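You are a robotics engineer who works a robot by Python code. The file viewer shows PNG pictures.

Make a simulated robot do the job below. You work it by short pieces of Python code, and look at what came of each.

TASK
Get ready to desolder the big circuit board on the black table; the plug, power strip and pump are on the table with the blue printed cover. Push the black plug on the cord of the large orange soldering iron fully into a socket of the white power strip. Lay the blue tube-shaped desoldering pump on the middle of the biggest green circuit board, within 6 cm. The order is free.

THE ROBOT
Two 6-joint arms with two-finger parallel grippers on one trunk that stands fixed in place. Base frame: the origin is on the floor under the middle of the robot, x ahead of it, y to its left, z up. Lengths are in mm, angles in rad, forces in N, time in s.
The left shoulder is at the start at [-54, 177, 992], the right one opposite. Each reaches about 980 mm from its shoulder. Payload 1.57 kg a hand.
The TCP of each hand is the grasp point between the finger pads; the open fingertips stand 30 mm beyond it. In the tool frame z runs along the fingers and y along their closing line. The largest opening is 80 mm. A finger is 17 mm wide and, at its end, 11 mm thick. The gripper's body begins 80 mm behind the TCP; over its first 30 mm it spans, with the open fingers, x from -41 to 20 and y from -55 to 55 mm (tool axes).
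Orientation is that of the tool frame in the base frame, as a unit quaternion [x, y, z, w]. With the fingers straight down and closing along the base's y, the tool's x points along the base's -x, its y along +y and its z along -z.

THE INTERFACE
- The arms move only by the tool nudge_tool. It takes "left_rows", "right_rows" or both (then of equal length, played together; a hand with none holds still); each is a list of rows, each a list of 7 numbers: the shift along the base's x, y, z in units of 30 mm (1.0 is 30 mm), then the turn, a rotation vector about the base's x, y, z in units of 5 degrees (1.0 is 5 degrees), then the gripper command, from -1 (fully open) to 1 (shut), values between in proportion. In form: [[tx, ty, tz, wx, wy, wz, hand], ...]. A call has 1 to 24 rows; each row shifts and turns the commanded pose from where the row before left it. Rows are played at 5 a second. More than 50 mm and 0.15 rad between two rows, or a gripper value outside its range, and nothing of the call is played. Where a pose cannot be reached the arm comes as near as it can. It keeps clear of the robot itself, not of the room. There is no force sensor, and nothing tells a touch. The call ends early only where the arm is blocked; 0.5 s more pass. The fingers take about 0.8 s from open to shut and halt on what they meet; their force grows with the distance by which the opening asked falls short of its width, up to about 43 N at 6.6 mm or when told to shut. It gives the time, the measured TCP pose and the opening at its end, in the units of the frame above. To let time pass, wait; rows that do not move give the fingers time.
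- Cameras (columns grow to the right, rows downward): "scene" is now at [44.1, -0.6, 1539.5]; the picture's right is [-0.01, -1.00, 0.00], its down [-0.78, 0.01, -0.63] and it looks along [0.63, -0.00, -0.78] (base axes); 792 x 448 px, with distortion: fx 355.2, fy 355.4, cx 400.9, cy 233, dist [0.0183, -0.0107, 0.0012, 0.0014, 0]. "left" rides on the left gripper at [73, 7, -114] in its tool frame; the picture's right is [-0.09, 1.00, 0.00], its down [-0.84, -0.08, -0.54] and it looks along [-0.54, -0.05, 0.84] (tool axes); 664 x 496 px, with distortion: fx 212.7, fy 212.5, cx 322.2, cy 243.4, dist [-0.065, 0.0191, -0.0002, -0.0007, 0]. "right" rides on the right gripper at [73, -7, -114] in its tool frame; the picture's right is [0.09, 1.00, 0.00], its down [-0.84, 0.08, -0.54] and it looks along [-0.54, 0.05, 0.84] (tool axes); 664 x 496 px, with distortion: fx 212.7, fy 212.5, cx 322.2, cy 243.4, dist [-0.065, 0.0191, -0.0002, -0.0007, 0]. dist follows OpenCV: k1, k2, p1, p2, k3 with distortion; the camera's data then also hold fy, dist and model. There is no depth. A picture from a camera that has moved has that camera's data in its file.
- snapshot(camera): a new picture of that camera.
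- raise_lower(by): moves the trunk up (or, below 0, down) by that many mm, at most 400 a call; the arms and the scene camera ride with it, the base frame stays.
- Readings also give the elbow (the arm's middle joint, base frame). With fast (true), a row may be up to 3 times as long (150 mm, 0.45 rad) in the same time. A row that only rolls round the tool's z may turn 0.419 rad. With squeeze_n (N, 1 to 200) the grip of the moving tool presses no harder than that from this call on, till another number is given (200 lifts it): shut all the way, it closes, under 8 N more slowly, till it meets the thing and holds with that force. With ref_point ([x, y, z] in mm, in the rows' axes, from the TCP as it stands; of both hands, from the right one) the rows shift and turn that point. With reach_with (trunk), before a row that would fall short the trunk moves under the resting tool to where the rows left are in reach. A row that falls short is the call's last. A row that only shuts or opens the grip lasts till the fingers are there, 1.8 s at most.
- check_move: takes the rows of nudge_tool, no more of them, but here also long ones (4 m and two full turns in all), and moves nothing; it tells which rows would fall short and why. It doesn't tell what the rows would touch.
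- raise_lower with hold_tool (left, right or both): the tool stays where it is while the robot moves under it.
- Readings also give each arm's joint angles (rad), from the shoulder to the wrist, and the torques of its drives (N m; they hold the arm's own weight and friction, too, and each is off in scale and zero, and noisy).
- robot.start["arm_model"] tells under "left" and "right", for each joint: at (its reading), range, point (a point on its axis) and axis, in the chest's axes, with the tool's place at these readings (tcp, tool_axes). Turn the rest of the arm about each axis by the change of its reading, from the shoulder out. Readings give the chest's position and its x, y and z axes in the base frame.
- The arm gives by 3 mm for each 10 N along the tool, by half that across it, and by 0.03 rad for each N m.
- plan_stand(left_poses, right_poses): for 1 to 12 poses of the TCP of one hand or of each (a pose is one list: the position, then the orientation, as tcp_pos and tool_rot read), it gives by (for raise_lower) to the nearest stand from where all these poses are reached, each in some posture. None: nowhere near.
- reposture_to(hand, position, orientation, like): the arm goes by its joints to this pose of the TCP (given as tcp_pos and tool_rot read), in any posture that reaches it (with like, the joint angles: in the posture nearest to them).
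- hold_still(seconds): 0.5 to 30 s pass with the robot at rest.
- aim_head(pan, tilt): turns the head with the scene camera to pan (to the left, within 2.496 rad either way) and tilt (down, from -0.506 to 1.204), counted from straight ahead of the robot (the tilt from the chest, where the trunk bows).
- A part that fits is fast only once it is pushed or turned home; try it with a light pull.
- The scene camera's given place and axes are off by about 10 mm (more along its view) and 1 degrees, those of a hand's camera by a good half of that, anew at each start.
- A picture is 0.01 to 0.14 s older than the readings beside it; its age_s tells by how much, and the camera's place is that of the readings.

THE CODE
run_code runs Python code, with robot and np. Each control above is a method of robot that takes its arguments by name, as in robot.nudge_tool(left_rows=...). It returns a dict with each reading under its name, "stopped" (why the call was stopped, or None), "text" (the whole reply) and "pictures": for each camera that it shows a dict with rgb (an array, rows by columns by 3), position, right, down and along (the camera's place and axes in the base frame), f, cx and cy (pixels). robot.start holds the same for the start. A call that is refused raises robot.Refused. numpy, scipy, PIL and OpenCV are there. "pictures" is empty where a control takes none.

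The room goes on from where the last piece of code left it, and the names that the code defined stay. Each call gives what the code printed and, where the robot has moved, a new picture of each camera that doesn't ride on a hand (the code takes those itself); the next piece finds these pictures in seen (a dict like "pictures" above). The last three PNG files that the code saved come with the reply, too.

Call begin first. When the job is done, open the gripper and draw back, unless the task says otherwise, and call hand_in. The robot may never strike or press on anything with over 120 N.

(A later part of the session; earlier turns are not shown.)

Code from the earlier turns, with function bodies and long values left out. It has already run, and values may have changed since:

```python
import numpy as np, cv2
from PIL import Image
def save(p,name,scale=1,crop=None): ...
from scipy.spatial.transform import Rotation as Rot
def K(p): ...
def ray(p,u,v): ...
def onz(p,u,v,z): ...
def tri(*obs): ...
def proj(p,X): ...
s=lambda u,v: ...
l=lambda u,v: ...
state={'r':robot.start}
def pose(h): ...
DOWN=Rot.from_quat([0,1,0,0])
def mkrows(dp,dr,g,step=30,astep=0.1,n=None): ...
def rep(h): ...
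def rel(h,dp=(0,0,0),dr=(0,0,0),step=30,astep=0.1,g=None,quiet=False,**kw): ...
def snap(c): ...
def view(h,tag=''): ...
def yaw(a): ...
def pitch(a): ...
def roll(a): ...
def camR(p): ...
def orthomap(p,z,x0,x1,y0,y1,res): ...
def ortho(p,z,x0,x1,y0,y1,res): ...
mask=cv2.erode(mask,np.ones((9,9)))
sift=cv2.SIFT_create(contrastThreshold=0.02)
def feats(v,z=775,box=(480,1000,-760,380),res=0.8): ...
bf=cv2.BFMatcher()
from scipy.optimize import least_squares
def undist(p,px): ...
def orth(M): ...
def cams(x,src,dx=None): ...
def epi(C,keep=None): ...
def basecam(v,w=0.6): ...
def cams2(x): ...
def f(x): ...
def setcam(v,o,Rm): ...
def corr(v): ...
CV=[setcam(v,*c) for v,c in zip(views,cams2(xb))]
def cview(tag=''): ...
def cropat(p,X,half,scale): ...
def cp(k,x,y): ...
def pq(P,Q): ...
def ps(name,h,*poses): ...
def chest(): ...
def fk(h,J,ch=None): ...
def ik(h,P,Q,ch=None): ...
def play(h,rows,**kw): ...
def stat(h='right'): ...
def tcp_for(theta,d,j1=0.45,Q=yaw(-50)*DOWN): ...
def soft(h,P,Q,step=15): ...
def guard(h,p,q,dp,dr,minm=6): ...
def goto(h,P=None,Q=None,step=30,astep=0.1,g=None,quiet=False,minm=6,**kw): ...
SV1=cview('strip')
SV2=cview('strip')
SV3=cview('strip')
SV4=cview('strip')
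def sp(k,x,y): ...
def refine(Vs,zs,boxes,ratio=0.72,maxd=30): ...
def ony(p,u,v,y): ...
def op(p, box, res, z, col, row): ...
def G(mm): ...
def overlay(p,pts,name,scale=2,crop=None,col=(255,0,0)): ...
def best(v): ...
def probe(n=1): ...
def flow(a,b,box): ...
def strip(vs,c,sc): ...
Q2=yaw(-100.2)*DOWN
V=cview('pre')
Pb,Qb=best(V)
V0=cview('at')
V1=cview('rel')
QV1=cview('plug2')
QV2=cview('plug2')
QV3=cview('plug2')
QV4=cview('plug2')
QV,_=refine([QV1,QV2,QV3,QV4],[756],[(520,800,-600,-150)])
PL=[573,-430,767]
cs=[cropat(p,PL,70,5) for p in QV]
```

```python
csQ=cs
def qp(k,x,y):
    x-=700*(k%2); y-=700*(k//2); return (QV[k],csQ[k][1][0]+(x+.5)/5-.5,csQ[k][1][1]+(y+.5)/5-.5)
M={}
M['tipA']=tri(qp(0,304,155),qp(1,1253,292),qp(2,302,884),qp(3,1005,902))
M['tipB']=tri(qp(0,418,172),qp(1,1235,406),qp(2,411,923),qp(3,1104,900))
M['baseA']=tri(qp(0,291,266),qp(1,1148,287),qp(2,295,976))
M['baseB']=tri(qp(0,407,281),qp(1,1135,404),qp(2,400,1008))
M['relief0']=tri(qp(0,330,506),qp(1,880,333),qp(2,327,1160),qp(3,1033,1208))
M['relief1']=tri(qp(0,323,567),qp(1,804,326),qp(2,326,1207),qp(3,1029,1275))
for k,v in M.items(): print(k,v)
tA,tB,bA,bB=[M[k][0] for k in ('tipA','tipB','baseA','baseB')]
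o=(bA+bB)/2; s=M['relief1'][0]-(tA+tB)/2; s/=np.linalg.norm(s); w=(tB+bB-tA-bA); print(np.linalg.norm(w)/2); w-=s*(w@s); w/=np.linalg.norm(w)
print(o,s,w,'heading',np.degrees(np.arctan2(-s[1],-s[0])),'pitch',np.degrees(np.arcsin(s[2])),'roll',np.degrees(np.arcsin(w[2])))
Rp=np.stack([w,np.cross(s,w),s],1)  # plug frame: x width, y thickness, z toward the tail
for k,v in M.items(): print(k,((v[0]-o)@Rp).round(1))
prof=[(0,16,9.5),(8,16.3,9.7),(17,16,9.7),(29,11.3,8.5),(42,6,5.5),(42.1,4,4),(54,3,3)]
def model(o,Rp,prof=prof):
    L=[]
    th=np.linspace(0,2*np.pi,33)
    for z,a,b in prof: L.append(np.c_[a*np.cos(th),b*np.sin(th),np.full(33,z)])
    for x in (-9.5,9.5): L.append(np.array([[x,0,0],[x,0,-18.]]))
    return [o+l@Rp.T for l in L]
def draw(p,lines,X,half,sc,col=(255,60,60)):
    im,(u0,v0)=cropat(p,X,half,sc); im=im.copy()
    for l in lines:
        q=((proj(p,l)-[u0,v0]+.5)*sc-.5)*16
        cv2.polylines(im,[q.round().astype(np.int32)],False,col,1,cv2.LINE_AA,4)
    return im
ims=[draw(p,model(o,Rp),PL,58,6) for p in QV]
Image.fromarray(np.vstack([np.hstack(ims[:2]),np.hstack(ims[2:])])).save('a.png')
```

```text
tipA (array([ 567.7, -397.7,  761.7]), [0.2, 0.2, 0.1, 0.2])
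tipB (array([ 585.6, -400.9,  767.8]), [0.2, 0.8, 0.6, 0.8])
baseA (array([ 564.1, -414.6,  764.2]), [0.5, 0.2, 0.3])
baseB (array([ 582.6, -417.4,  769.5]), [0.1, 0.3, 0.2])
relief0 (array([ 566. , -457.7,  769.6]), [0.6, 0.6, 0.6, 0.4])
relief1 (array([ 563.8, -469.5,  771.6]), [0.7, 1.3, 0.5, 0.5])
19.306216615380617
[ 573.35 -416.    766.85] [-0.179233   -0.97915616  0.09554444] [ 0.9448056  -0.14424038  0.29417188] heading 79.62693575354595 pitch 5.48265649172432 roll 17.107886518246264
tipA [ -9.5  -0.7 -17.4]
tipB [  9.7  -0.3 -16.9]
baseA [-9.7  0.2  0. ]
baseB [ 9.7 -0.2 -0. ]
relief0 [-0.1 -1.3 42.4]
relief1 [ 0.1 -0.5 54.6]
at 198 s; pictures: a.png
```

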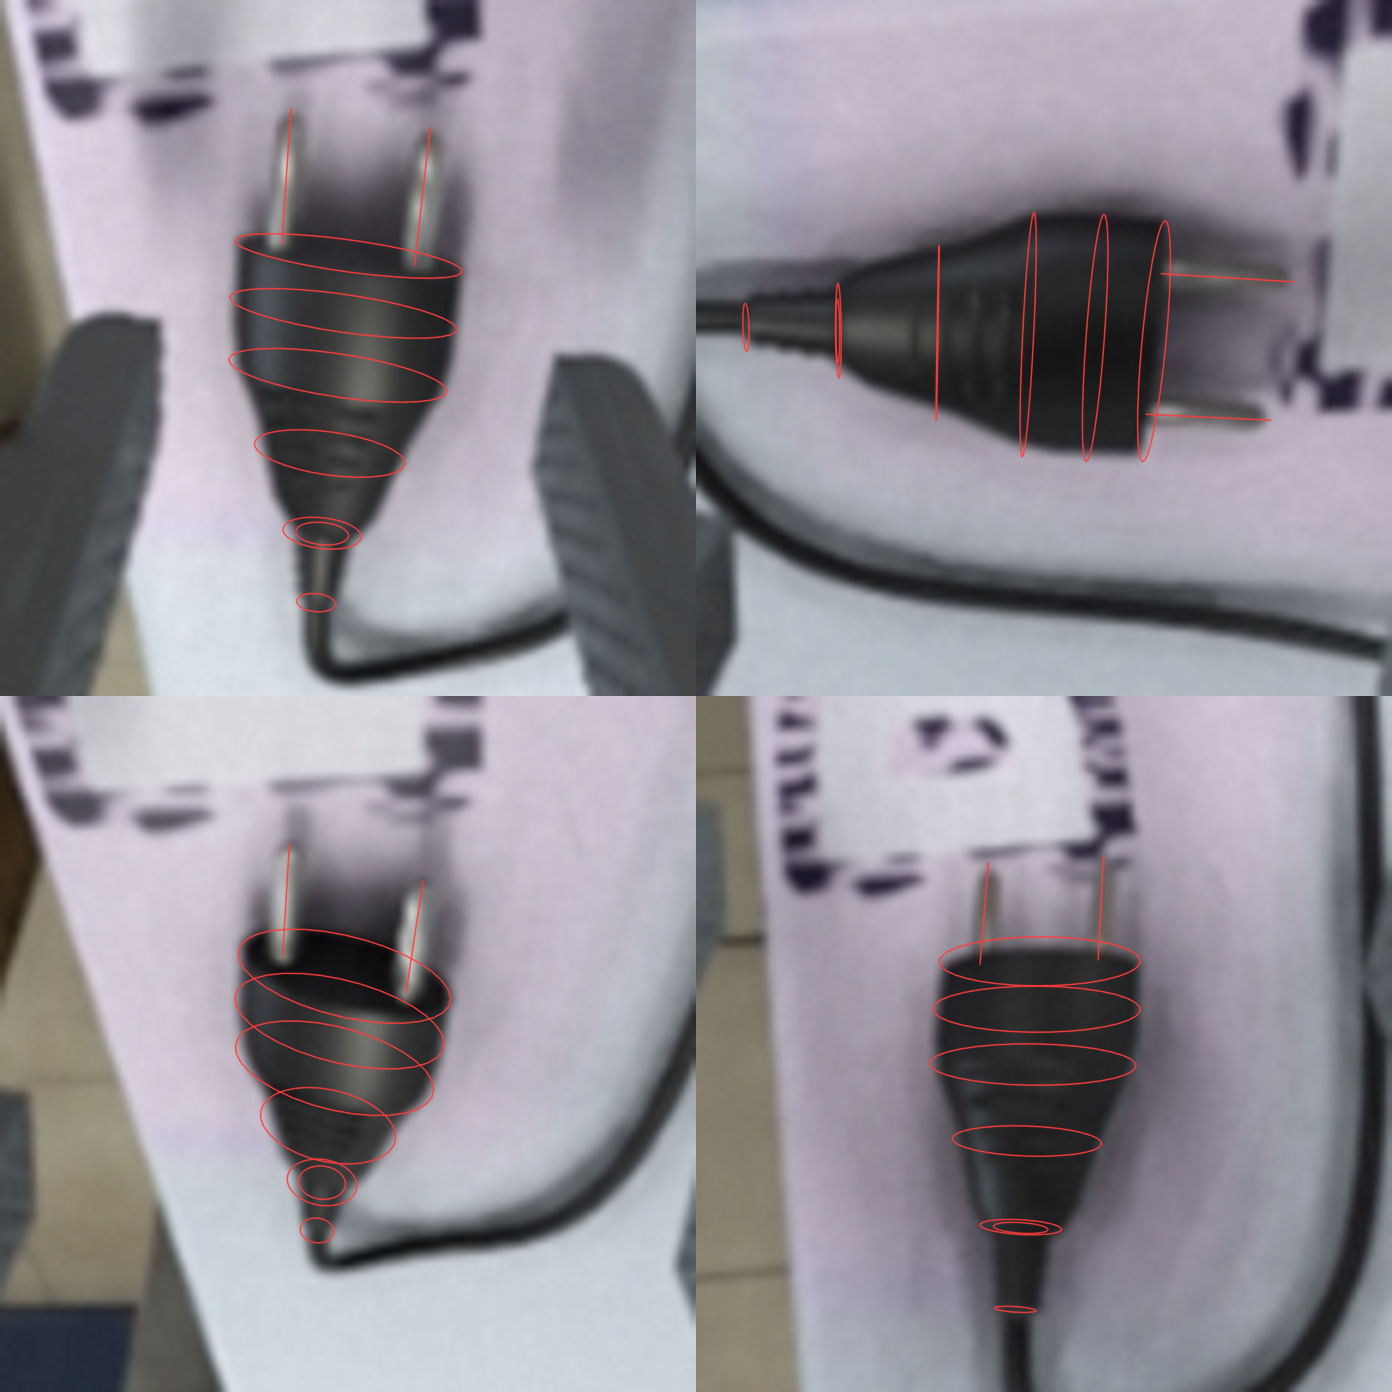

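```python
ZT=756.1; MB=(528,800,-480,-52)
def plane_feats(v,res=0.5,msk=None,box=MB):
    u,vv=orthomap(v,ZT,*box,res); im=cv2.remap(v['rgb'],u,vv,cv2.INTER_CUBIC); m=cv2.remap(mask2 if msk is None else msk,u,vv,cv2.INTER_NEAREST)
    k,d=sift.detectAndCompute(cv2.cvtColor(im,cv2.COLOR_RGB2GRAY),cv2.erode(m,np.ones((11,11))))
    pts=np.array([q.pt for q in k])-0.25
    X=np.c_[box[1]-pts[:,1]*res,box[3]-pts[:,0]*res,np.full(len(pts),ZT)]
    return X,d
mask2=np.full((496,664),255,np.uint8); mask2[310:]=0
ea=np.array([np.cos(np.radians(33.9)),np.sin(np.radians(33.9)),0]); eb=np.array([-ea[1],ea[0],0])
SOCK=np.array([645.7,-224.6,775.])
def stripmask(v):
    m=mask.copy()
    cs_=[np.r_[(SOCK+a*ea+b*eb)[:2],z] for a in (-75,112) for b in (-30,30) for z in (756,796)]
    cv2.fillConvexPoly(m,cv2.convexHull(proj(v,cs_).astype(np.int32)),0); return m
MAP=[plane_feats(CV[i],msk=stripmask(CV[i])) for i in (2,3,4,5,6,8,9,12)]
print([len(m[0]) for m in MAP])
def locate(v,verbose=True,res=0.5):
    X,d=plane_feats(v,res); A=[];Bw=[]
    for Xm,dm in MAP:
        for a,b in bf.knnMatch(d,dm,k=2):
            if a.distance<0.78*b.distance and np.linalg.norm(X[a.queryIdx]-Xm[a.trainIdx])<6: A.append(X[a.queryIdx]);Bw.append(Xm[a.trainIdx])
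    A=np.array(A);Bw=np.array(Bw); dirs=A-v['position']
    def err(x):
        dd=Rot.from_rotvec(x[3:]*1e-3).apply(dirs); o=v['position']+x[:3]
        return (o+dd*((ZT-o[2])/dd[:,2])[:,None]-Bw)[:,:2]
    def f(x):
        e=err(x); n=np.linalg.norm(e,axis=1,keepdims=True)+1e-9
        return np.r_[(e/n*np.sqrt(np.log1p((n/0.35)**2))*0.6).ravel(),x[:3]/1.5,x[3:]/2.0]
    so=least_squares(f,np.zeros(6)); x=so.x; n=np.linalg.norm(err(x),axis=1)
    if verbose: print('locate',len(A),'inl',(n<0.7).sum(),'med',np.median(n).round(2),'adj',x.round(1))
    return setcam(v,v['position']+x[:3],Rot.from_rotvec(x[3:]*1e-3).as_matrix()@camR(v))
SVs=[locate(v) for v in (SV1,SV2,SV3,SV4)]
H={}
H['4a']=tri(sp(0,243,77),sp(1,862,338),sp(2,430,833))
H['4b']=tri(sp(0,291,170),sp(1,952,349),sp(2,423,941),sp(3,979,1036))
H['3a']=tri(sp(0,339,258),sp(1,1041,362),sp(2,416,1040),sp(3,1064,1095))
H['3b']=tri(sp(0,379,337),sp(1,1128,374),sp(2,410,1129),sp(3,1144,1150))
H['2a']=tri(sp(0,418,411),sp(2,406,1211),sp(3,1219,1202))
H['2b']=tri(sp(0,452,478),sp(1,1297,398),sp(2,400,1283),sp(3,1290,1252))
H['1b']=tri(sp(0,513,597),sp(1,1456,421),sp(2,392,1411),sp(3,1417,1344))
H['spot']=tri(sp(0,417,201),sp(1,1066,261),sp(2,515,1047),sp(3,1116,979))
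H['spot2']=tri(sp(0,555,499),sp(1,1423,315),sp(2,479,1356),sp(3,1421,1209))
H['label']=tri(sp(0,482,680),sp(1,1508,520),sp(2,327,1471),sp(3,1427,1449))
for k,v in H.items(): print(k,v)
QV=[locate(v) for v in (QV1,QV2,QV3,QV4)]
M['tipA']=tri(qp(0,304,155),qp(1,1253,292),qp(2,302,884),qp(3,1005,902))
M['tipB']=tri(qp(0,418,172),qp(1,1235,406),qp(2,411,923),qp(3,1104,900))
M['baseA']=tri(qp(0,291,266),qp(1,1148,287),qp(2,295,976))
M['baseB']=tri(qp(0,407,281),qp(1,1135,404),qp(2,400,1008))
M['relief0']=tri(qp(0,330,506),qp(1,880,333),qp(2,327,1160),qp(3,1033,1208))
M['relief1']=tri(qp(0,323,567),qp(1,804,326),qp(2,326,1207),qp(3,1029,1275))
for k,v in M.items(): print(k,v)
```

```text
[452, 514, 441, 434, 261, 392, 476, 466]
locate 1092 inl 971 med 0.23 adj [-0.5 -0.4 -0.4  1.2 -0.4 -1.2]
locate 1237 inl 1084 med 0.2 adj [ 0.1 -1.2  0.1  0.6 -0.6  1.1]
locate 989 inl 833 med 0.26 adj [ 0.5  0.5 -0.1  0.3  0.6 -0.2]
locate 938 inl 830 med 0.22 adj [-0.1 -1.  -0.2  1.4 -1.4  2.1]
4a (array([ 604.5, -252.3,  778.6]), [0.0, 0.2, 0.2])
4b (array([ 620.5, -241.5,  779. ]), [0.3, 0.3, 0.1, 0.1])
3a (array([ 637. , -230.5,  778.1]), [0.2, 0.1, 0.1, 0.1])
3b (array([ 653.2, -219.7,  778.6]), [0.1, 0.0, 0.1, 0.0])
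2a (array([ 668.6, -208.9,  781.7]), [0.1, 0.1, 0.2])
2b (array([ 685.6, -197.7,  778.8]), [0.1, 0.1, 0.1, 0.1])
1b (array([ 718.6, -175.6,  777.7]), [0.1, 0.3, 0.1, 0.1])
spot (array([ 622.7, -215.4,  796.7]), [0.0, 0.1, 0.0, 0.0])
spot2 (array([ 681.5, -175.4,  797.6]), [0.2, 0.1, 0.0, 0.1])
label (array([ 734.4, -183.9,  796.8]), [0.2, 0.1, 0.2, 0.1])
locate 385 inl 365 med 0.18 adj [-0.7  0.3 -0.2  0.2 -0.6 -0.4]
locate 797 inl 764 med 0.18 adj [ 0.2 -0.7  0.5  1.3 -0.7  0.3]
locate 309 inl 300 med 0.17 adj [-0.7 -0.7 -0.2  0.1 -1.6  1.7]
locate 1418 inl 1262 med 0.23 adj [ 0.6 -1.  -0.8  0.6  2.   0.1]
tipA (array([ 567.6, -398.1,  761.9]), [0.1, 0.2, 0.1, 0.2])
tipB (array([ 585.4, -401.3,  767.9]), [0.2, 0.7, 0.6, 0.9])
baseA (array([ 564.1, -414.9,  764.4]), [0.5, 0.2, 0.3])
baseB (array([ 582.5, -417.7,  769.7]), [0.1, 0.3, 0.2])
relief0 (array([ 566. , -458. ,  769.7]), [0.5, 0.6, 0.6, 0.5])
relief1 (array([ 563.7, -469.8,  771.7]), [0.7, 1.3, 0.5, 0.5])
at 198 s; pictures: none, as the robot has not moved
```

```python
SOCK=np.array([645.1,-225.1,778.5]); ZR=797.0
ea=np.array([np.cos(np.radians(33.8)),np.sin(np.radians(33.8)),0]); eb=np.array([-ea[1],ea[0],0])
o=np.array([573.3,-416.3,767.05]); Rp0=Rp.copy(); o0=o.copy()
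prof=[(0,15.6,8.5),(8,16.0,9.2),(17,15.7,9.3),(29,11.3,8.3),(42,5.5,5.0),(42.1,4,4),(54,3,3)]
Q3=yaw(79.6-180)*pitch(38)*DOWN
uh=-np.array([np.cos(np.radians(79.6)),np.sin(np.radians(79.6)),0])
C2=o+9.5*uh; C2[2]=767.9
tgt=C2-Q3.apply([8.5,0,30]); print(tgt,ik('right',tgt,Q3),'C1',tgt+Q3.apply([-8.5,0,30]))
goto('right',tgt+[0,0,28],Q3,g=G(43),step=10)
V=locate(cview('pre')); Pb,Qb=best(V); print(tgt-Pb,np.degrees((Q3*Qb.inv()).as_rotvec()).round(2))
Image.fromarray(draw(V,model(o,Rp,prof),PL,75,6)).save('a.png')
```

```text
[ 567.04177389 -450.39839247  786.30720007] (array([0.622, 1.237, 0.   , 2.091, 0.649, 1.788, 1.179]), np.float64(59.2)) C1 [ 569.16680065 -438.8200322   757.43375492]
right t 199.5 [ 568.6 -450.5  815.5] rot [ 0.7238  0.6069  0.2499 -0.2129] open 49.9 J [0.621, 1.187, 0.0, 2.044, 0.651, 1.798, 1.175] T [0.86, -26.68, -0.29, -8.6, 0.66, 0.31, 0.06]
locate 1122 inl 1025 med 0.18 adj [-0.8 -1.3  0.2 -0.4  2.   0.1]
[ -1.18795381   1.46549489 -28.4889325 ] [-0.28 -0.19 -0.5 ]
at 200 s; pictures: scene, a.png
```

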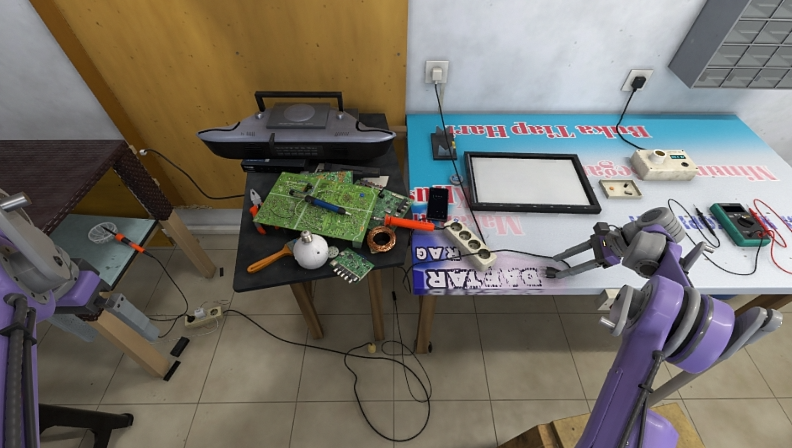

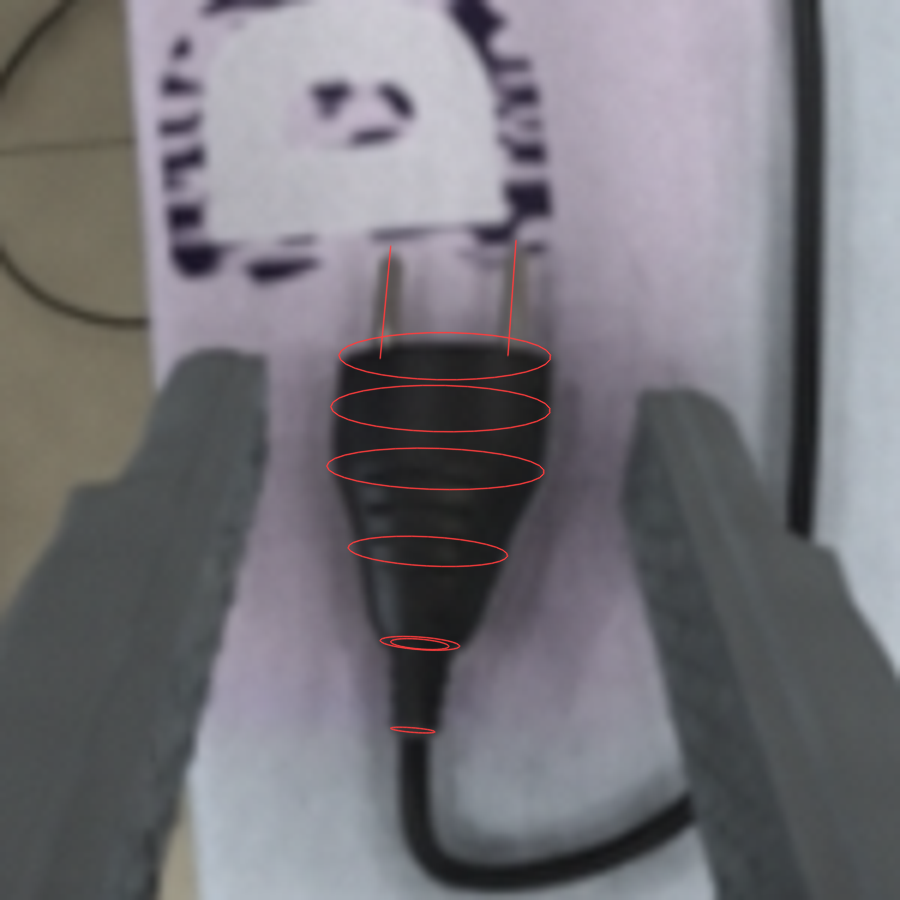

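```python
def servo(tgt,Qt,dz=0,gain=1.0,step=5,rot=True):
    V=locate(cview('servo')); Pb,Qb=best(V); d=tgt+[0,0,dz]-Pb; dr=(Qt*Qb.inv()).as_rotvec()
    print('err',d.round(2),np.degrees(dr).round(2))
    rel('right',d*gain,dr*gain if rot else (0,0,0),step=step,quiet=True); return V
servo(tgt,Q3,dz=8,step=7)
servo(tgt,Q3,dz=0,step=3,rot=False)
V0=locate(cview('at')); Pb,Qb=best(V0); print('err',(tgt-Pb).round(2)); rep('right')
Image.fromarray(draw(V0,model(o,Rp,prof),PL,75,6)).save('a.png')
```

```text
locate 1139 inl 1044 med 0.19 adj [-0.8 -1.4  0.1 -0.2  2.   0. ]
err [ -1.18   1.41 -20.44] [-0.29 -0.19 -0.49]
locate 967 inl 899 med 0.2 adj [-0.  -0.8 -0.  -0.2  1.3 -1.1]
err [-0.07 -0.14 -7.62] [ 0.22 -0.15  0.04]
locate 873 inl 795 med 0.19 adj [-0.3 -0.1  0.2 -0.8  0.7 -0.8]
err [ 0.9  -0.14 -0.08]
right t 203.6 [ 566.5 -449.5  786.4] rot [ 0.7271  0.6051  0.249  -0.208 ] open 43.9 J [0.62, 1.227, 0.0, 2.094, 0.646, 1.785, 1.182] T [1.22, -27.27, -0.11, -8.04, 0.64, 0.17, -0.02]
at 204 s; pictures: scene, a.png
```

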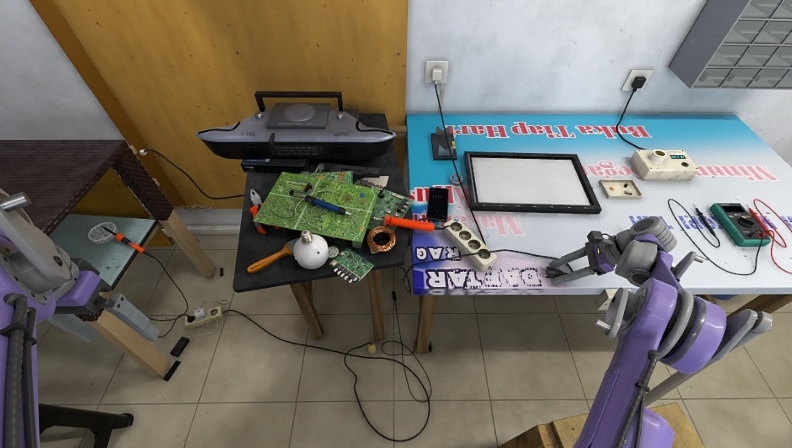

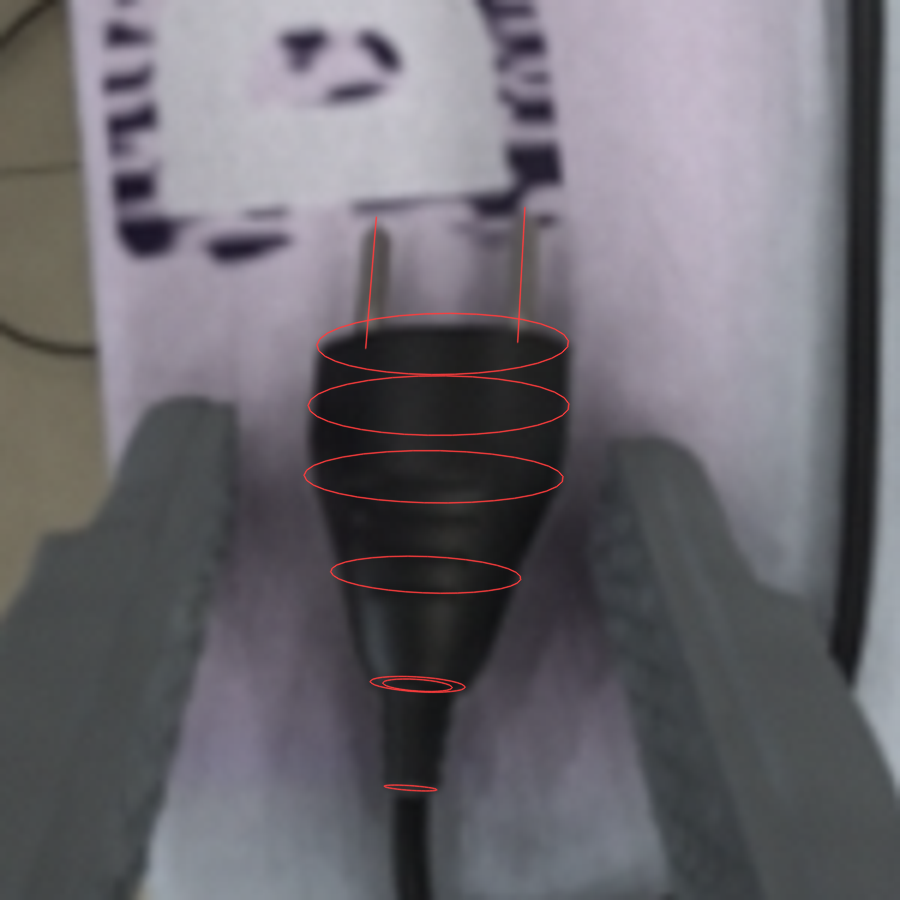

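```python
rel('right',Q3.apply([0,1.7,0])-0.7*uh,quiet=True)
V0=locate(cview('at')); Pb,Qb=best(V0); print('err',(tgt-Pb).round(2))
rel('right',g=1,squeeze_n=30)
V1=locate(cview('closed')); Pg,Qgg=best(V1); print('err',(tgt-Pg).round(2))
rel('right',[0,0,12],step=4)
V2=cview('lift')
strip((V0,V1,V2),(265,140,385,270),5).save('a.png')
```

```text
locate 896 inl 826 med 0.19 adj [-0.6  0.2 -0.   0.3  0.4  0.1]
err [-1.14 -0.23  0.16]
right t 205.8 [ 569.  -449.5  787.8] rot [ 0.729  0.603  0.249 -0.207] open 29.7 J [0.618, 1.229, 0.0, 2.093, 0.648, 1.782, 1.189] T [1.47, -27.13, 0.02, -8.15, 0.59, 0.21, 0.03]
locate 904 inl 830 med 0.19 adj [-0.5  0.2  0.1  0.4  0.6 -0.2]
err [-0.95 -0.3  -0.15]
right t 207.6 [ 567.5 -449.1  800.3] rot [ 0.7282  0.6022  0.2511 -0.2101] open 16.3 J [0.621, 1.206, 0.0, 2.073, 0.651, 1.789, 1.187] T [0.16, -25.63, -0.06, -7.18, 0.34, -0.4, -0.03]
at 209 s; pictures: scene, a.png
```

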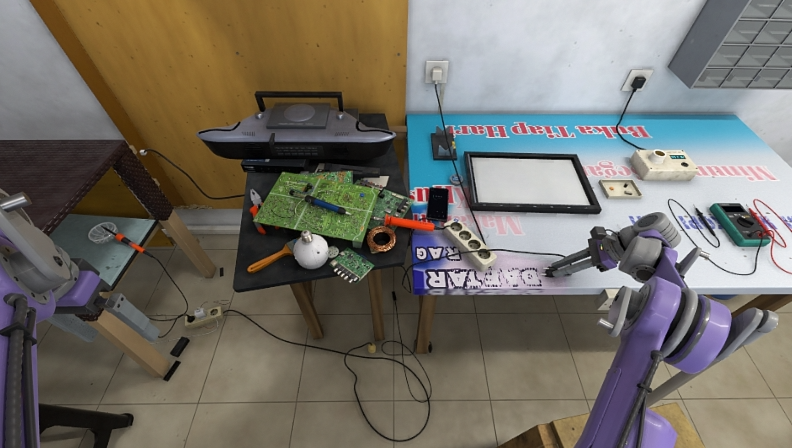

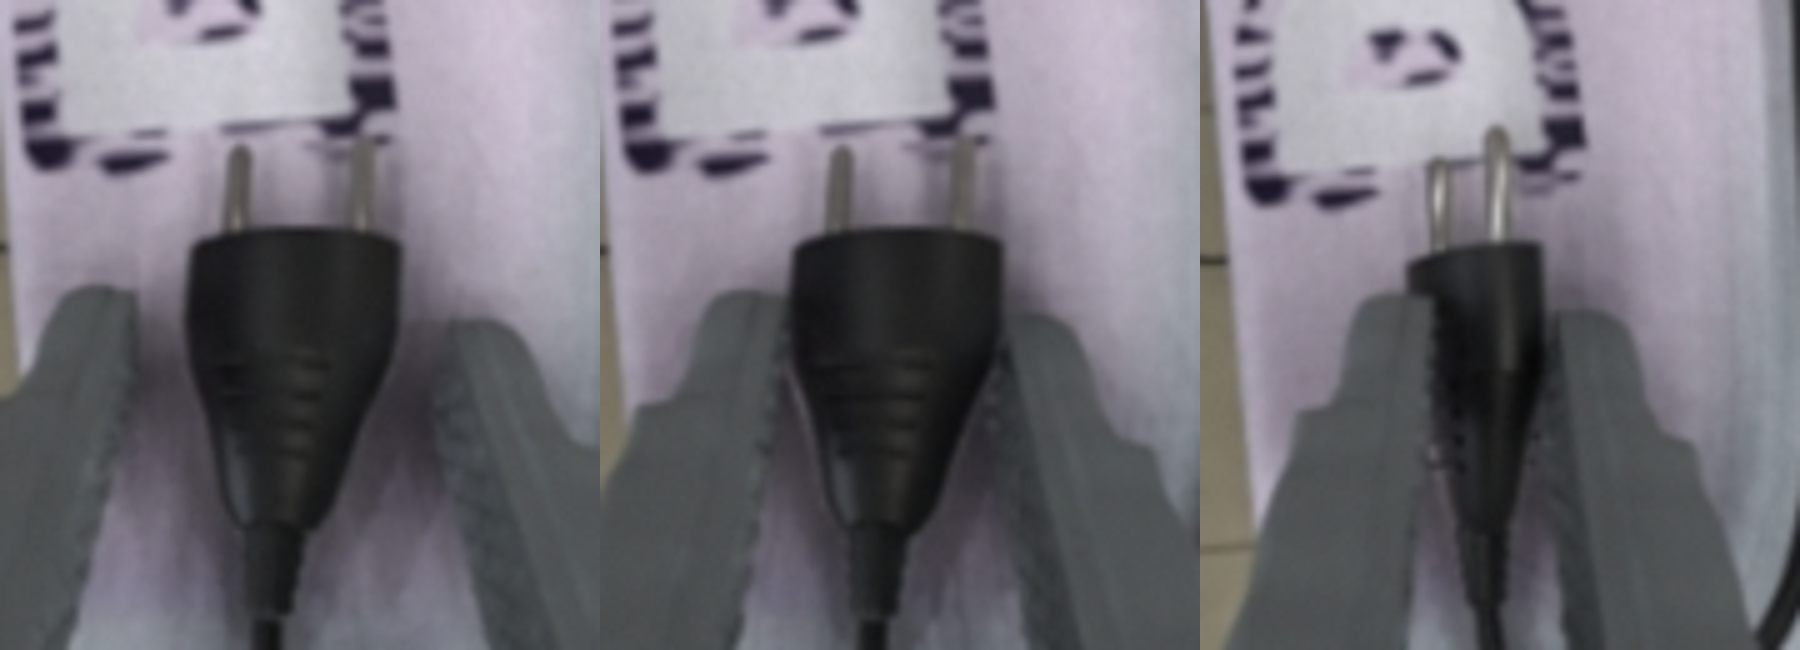

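```python
rep('right')
rel('right',[0,0,4],step=2); V3=cview('lift'); rep('right')
rel('right',[0,0,4],step=2); V4=cview('lift'); rep('right')
strip((V2,V3,V4),(265,140,385,290),5).save('a.png')
save(snap('scene'),'b.png',10,(520,235,620,300))
```

```text
right t 208.4 [ 567.6 -448.9  800.4] rot [ 0.7271  0.6031  0.252  -0.21  ] open 16.0 J [0.621, 1.204, 0.0, 2.073, 0.653, 1.787, 1.185] T [0.04, -25.04, -0.34, -7.11, 0.29, -0.28, 0.05]
right t 209.5 [ 569.5 -448.2  803.4] rot [ 0.7283  0.6043  0.2481 -0.2071] open 14.6 J [0.618, 1.197, 0.0, 2.068, 0.648, 1.782, 1.185] T [0.73, -26.49, -0.08, -8.56, 0.55, 0.17, 0.09]
right t 210.0 [ 569.7 -448.1  803.4] rot [ 0.7283  0.6042  0.2491 -0.2061] open 14.6 J [0.618, 1.197, 0.0, 2.068, 0.648, 1.782, 1.185] T [0.97, -26.93, -0.05, -8.62, 0.62, 0.16, 0.06]
right t 210.7 [ 569.  -448.   807.9] rot [ 0.7289  0.6039  0.248  -0.206 ] open 14.5 J [0.618, 1.19, 0.0, 2.065, 0.646, 1.782, 1.185] T [1.36, -27.44, 0.29, -8.49, 0.62, 0.28, 0.01]
right t 211.2 [ 569.  -448.   807.8] rot [ 0.7289  0.6039  0.248  -0.206 ] open 14.5 J [0.618, 1.19, 0.0, 2.065, 0.646, 1.782, 1.185] T [1.44, -27.28, -0.03, -8.47, 0.69, 0.24, -0.02]
at 211 s; pictures: scene, a.png, b.png
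```

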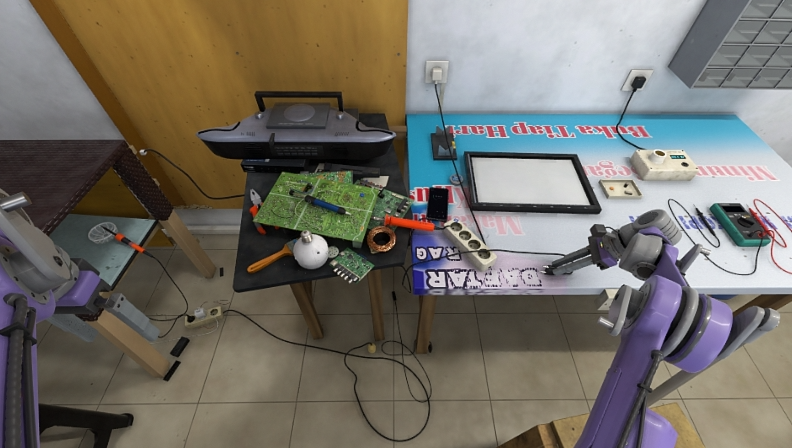

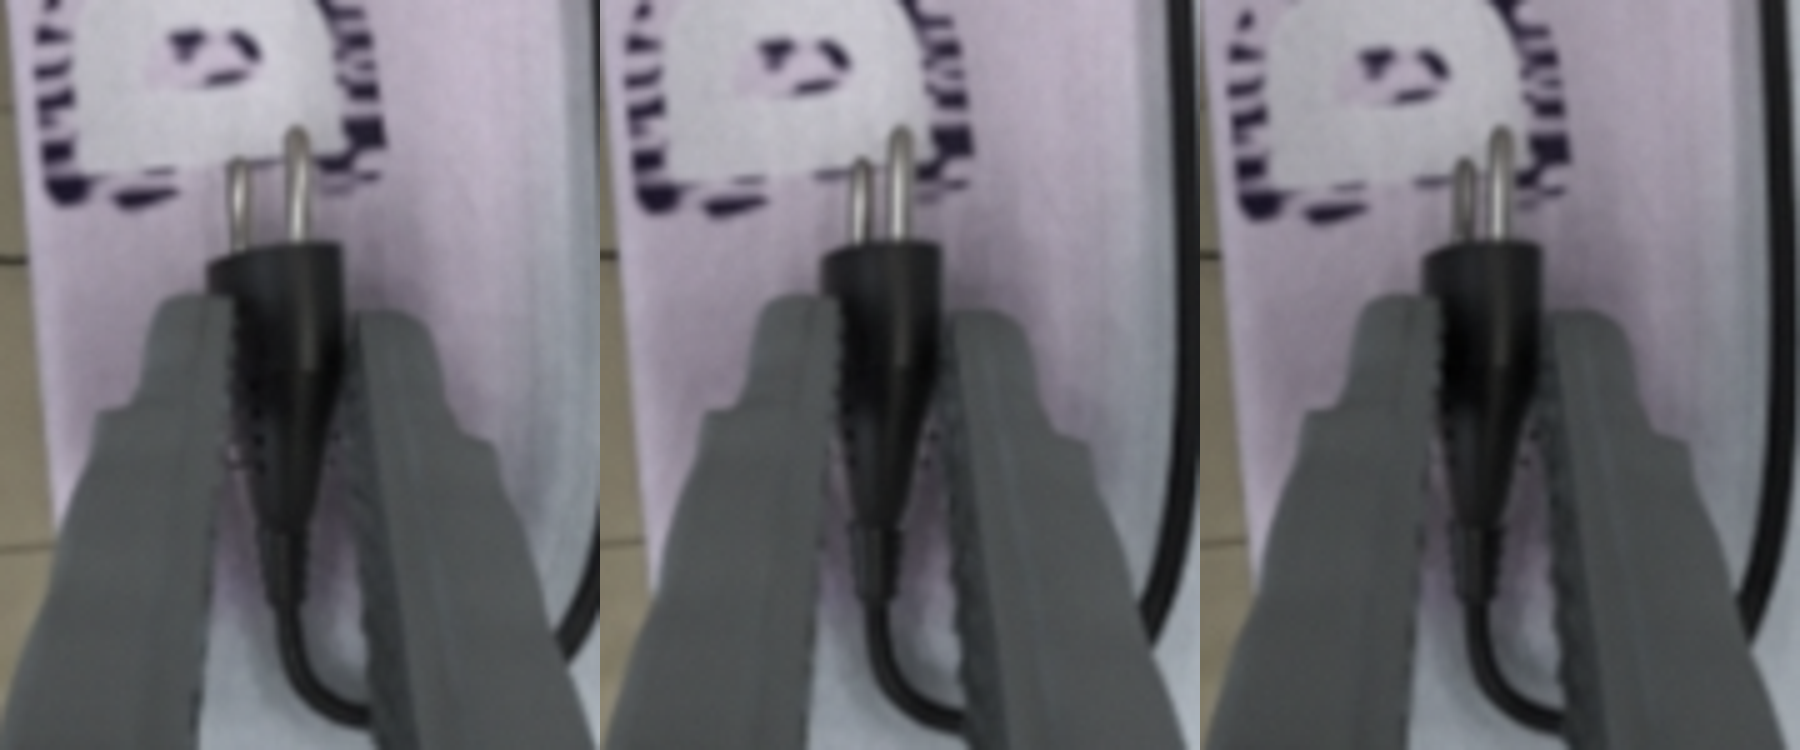

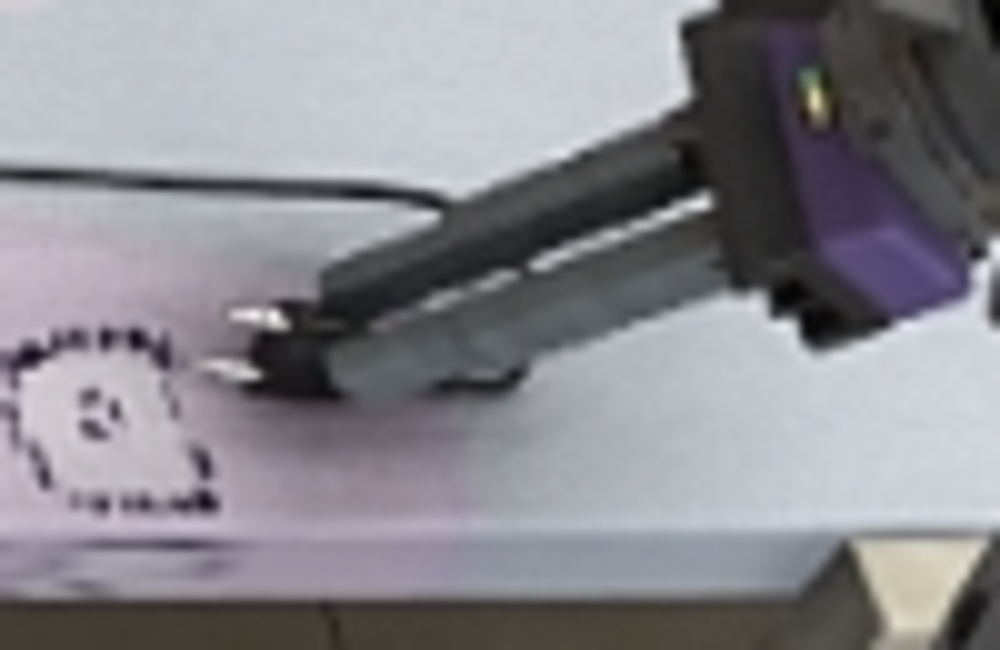

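```python
rel('right',g=1,squeeze_n=200)
state['r']=robot.hold_still(seconds=2)
V5=cview('lift'); rep('right')
state['r']=robot.hold_still(seconds=3)
V6=cview('lift'); rep('right')
print(flow(V4,V5,(312,160,335,200)),flow(V5,V6,(312,160,335,200)))
strip((V4,V5,V6),(265,140,385,290),5).save('a.png')
```

```text
right t 211.7 [ 569.1 -448.   807.7] rot [ 0.7289  0.6039  0.248  -0.206 ] open 14.0 J [0.618, 1.19, 0.0, 2.065, 0.646, 1.782, 1.185] T [1.12, -27.15, 0.19, -8.78, 0.67, 0.24, 0.02]
right t 214.2 [ 569.1 -448.   807.6] rot [ 0.7289  0.6039  0.248  -0.206 ] open 13.9 J [0.618, 1.19, 0.0, 2.065, 0.646, 1.782, 1.185] T [1.19, -27.12, 0.12, -8.53, 0.72, 0.27, -0.01]
right t 217.7 [ 569.1 -448.   807.6] rot [ 0.7289  0.6039  0.248  -0.206 ] open 13.9 J [0.618, 1.19, 0.0, 2.065, 0.646, 1.782, 1.185] T [0.87, -27.28, -0.02, -8.68, 0.69, 0.26, 0.06]
[-0.04 -0.09] [-0.   -0.02]
at 218 s; pictures: scene, a.png
```

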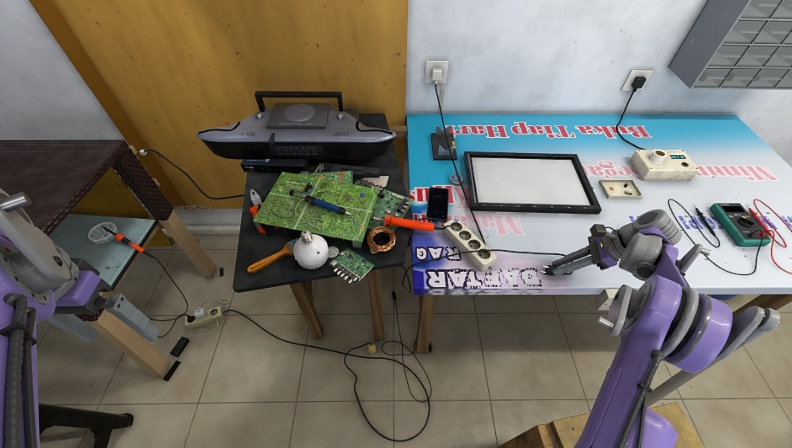

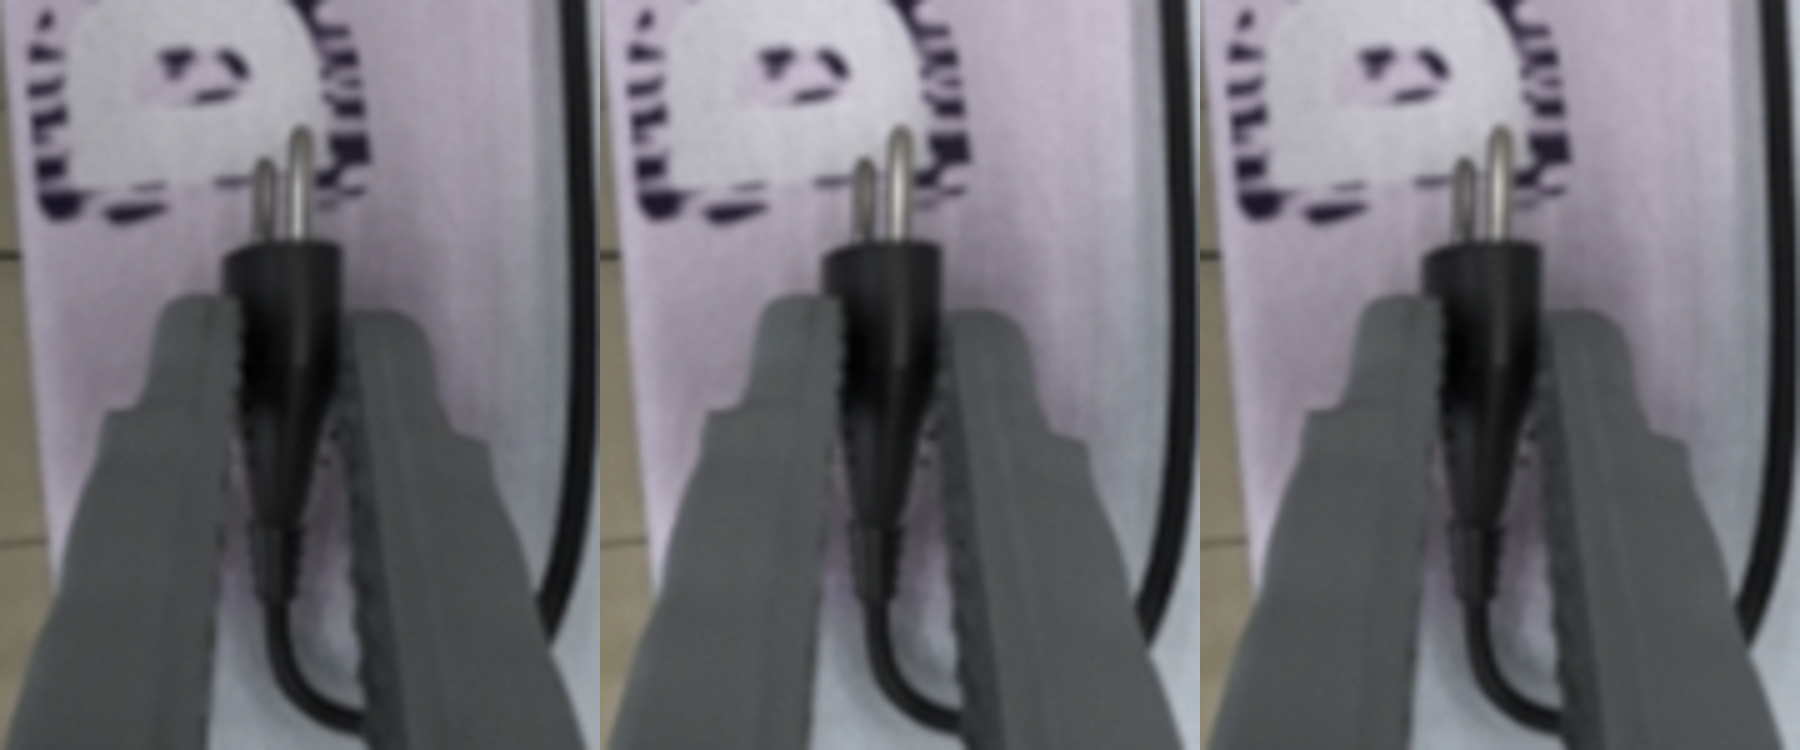

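```python
goto('right',[580,-435,860],yaw(-100)*pitch(25)*DOWN,step=12,astep=0.08)
goto('right',[590,-400,875],yaw(-60)*pitch(-10)*DOWN,step=12,astep=0.08)
Va=cview('turn'); Sa=snap('scene')
goto('right',[590,-370,875],yaw(-10)*pitch(-35)*DOWN,step=12,astep=0.08)
goto('right',[590,-350,875],yaw(30)*pitch(-46)*DOWN,step=12,astep=0.08)
V=cview('turn')
print(flow(V6,V,(316,190,331,230)))
Image.fromarray(np.hstack([Va['rgb'],V['rgb']])).save('a.png')
save(snap('scene'),'b.png',5,(400,180,620,330))
```

```text
right t 219.2 [ 579.7 -436.7  860.8] rot [ 0.747  0.628  0.167 -0.14 ] open 13.9 J [0.543, 1.005, 0.0, 1.981, 0.449, 1.669, 1.206] T [1.59, -26.09, 0.05, -8.6, 0.6, 0.05, 0.08]
right t 221.9 [ 590.2 -399.1  873.7] rot [ 0.4998  0.8617 -0.044   0.075 ] open 13.9 J [0.312, 0.782, 0.0, 2.084, -0.094, 1.374, 0.754] T [0.76, -24.14, -0.03, -8.84, -0.1, -0.18, 0.05]
right t 225.5 [ 592.8 -371.   874.3] rot [ 0.082  0.95  -0.027  0.3  ] open 13.9 J [0.34, 0.623, 0.0, 2.398, 0.147, 0.899, -0.216] T [1.16, -19.63, -0.08, -7.53, 0.23, -0.56, -0.02]
right t 228.2 [ 588.1 -349.6  876.1] rot [-0.2399  0.8888  0.102   0.3769] open 13.9 J [0.49, 0.724, 0.0, 2.426, 0.777, 1.133, -1.213] T [1.12, -21.33, -0.08, -6.73, 0.66, -0.23, -0.01]
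[ 2.02 -2.34]
at 229 s; pictures: scene, a.png, b.png
```

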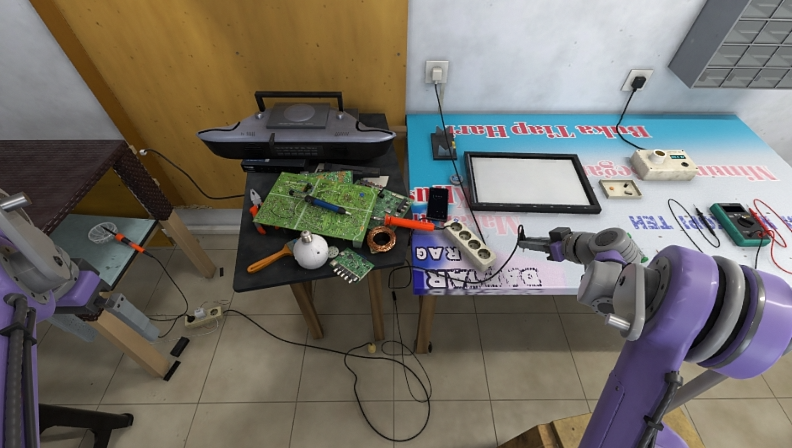

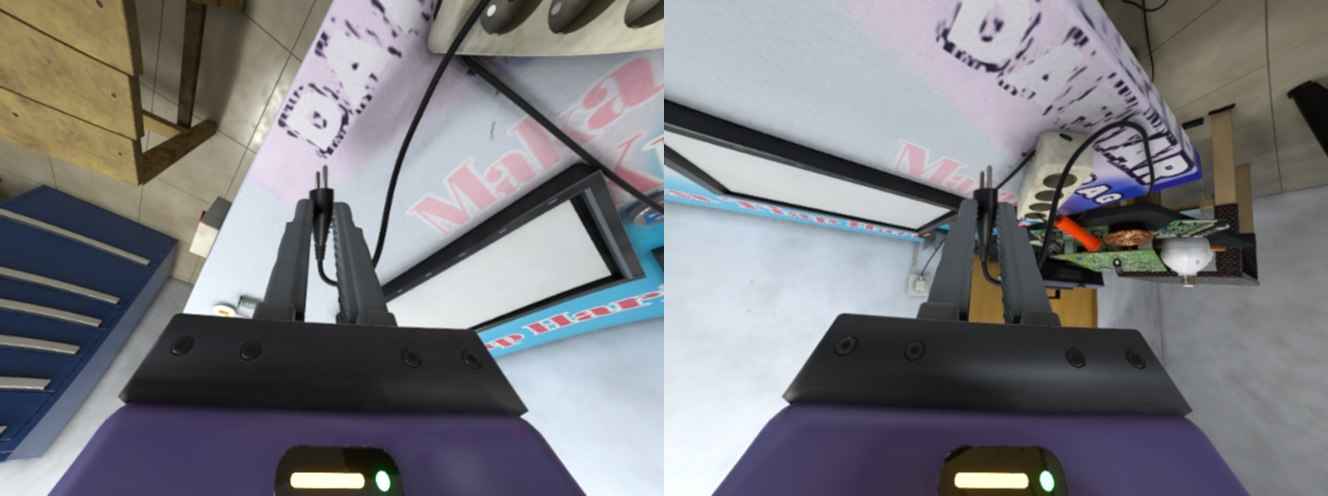

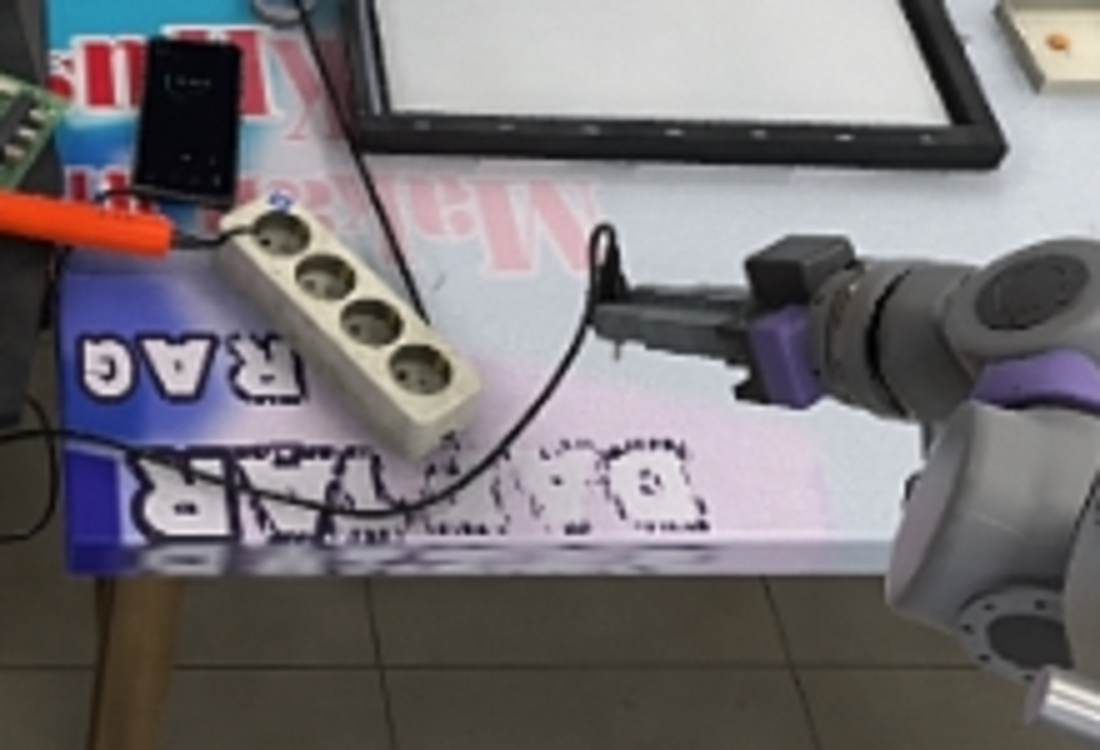

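```python
o_t=Qgg.inv().apply(o0+[0,0,-2]-Pg); print('rough face centre in tool',o_t)
Q4=yaw(33.8)*pitch(-46)*DOWN
goto('right',np.r_[SOCK[:2],850]-Q4.apply(o_t),Q4,step=12,astep=0.08)
QL=yaw(-56.2)*pitch(-25)*DOWN
tipL=np.r_[SOCK[:2],835]+85*eb; PLt=tipL-QL.apply([0,0,30]); print(PLt,ik('left',PLt,QL))
goto('left',[480,50,1050],yaw(-40)*pitch(-15)*DOWN)
goto('left',PLt+[-15,25,60],QL,step=22)
def lview():
    return view('left','side')
LV=lview(); V=cview('over')
Image.fromarray(np.hstack([LV['rgb'],V['rgb']])).resize((1992,744),Image.BICUBIC).save('a.png')
```

```text
rough face centre in tool [13.8750335 -1.0953725 37.8833895]
right t 231.4 [ 630.6 -234.7  886.2] rot [-0.2669  0.8817  0.114   0.3719] open 13.9 J [0.272, 0.702, 0.0, 2.382, 0.709, 1.031, -1.082] T [0.64, -20.94, -0.32, -7.68, 0.71, -0.32, 0.07]
[ 590.7618521  -143.93064375  862.18923361] (array([-0.413,  0.806,  0.   ,  2.176,  0.223,  1.141, -0.63 ]), np.float64(148.5))
left t 234.7 [ 478.5   50.2 1050.4] rot [ 0.3382  0.9315 -0.045   0.1261] open 80.0 J [-0.202, 0.126, 0.0, 1.862, 0.115, 1.264, -0.518] T [0.94, -11.36, 0.35, -7.54, 0.15, -0.24, -0.06]
left t 237.6 [ 577.6 -120.4  921.8] rot [ 0.4609  0.8608 -0.103   0.1899] open 80.0 J [-0.387, 0.651, 0.0, 2.091, 0.234, 1.15, -0.658] T [0.48, -17.68, 0.64, -7.17, 0.24, -0.28, -0.09]
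at 238 s; pictures: scene, a.png
```

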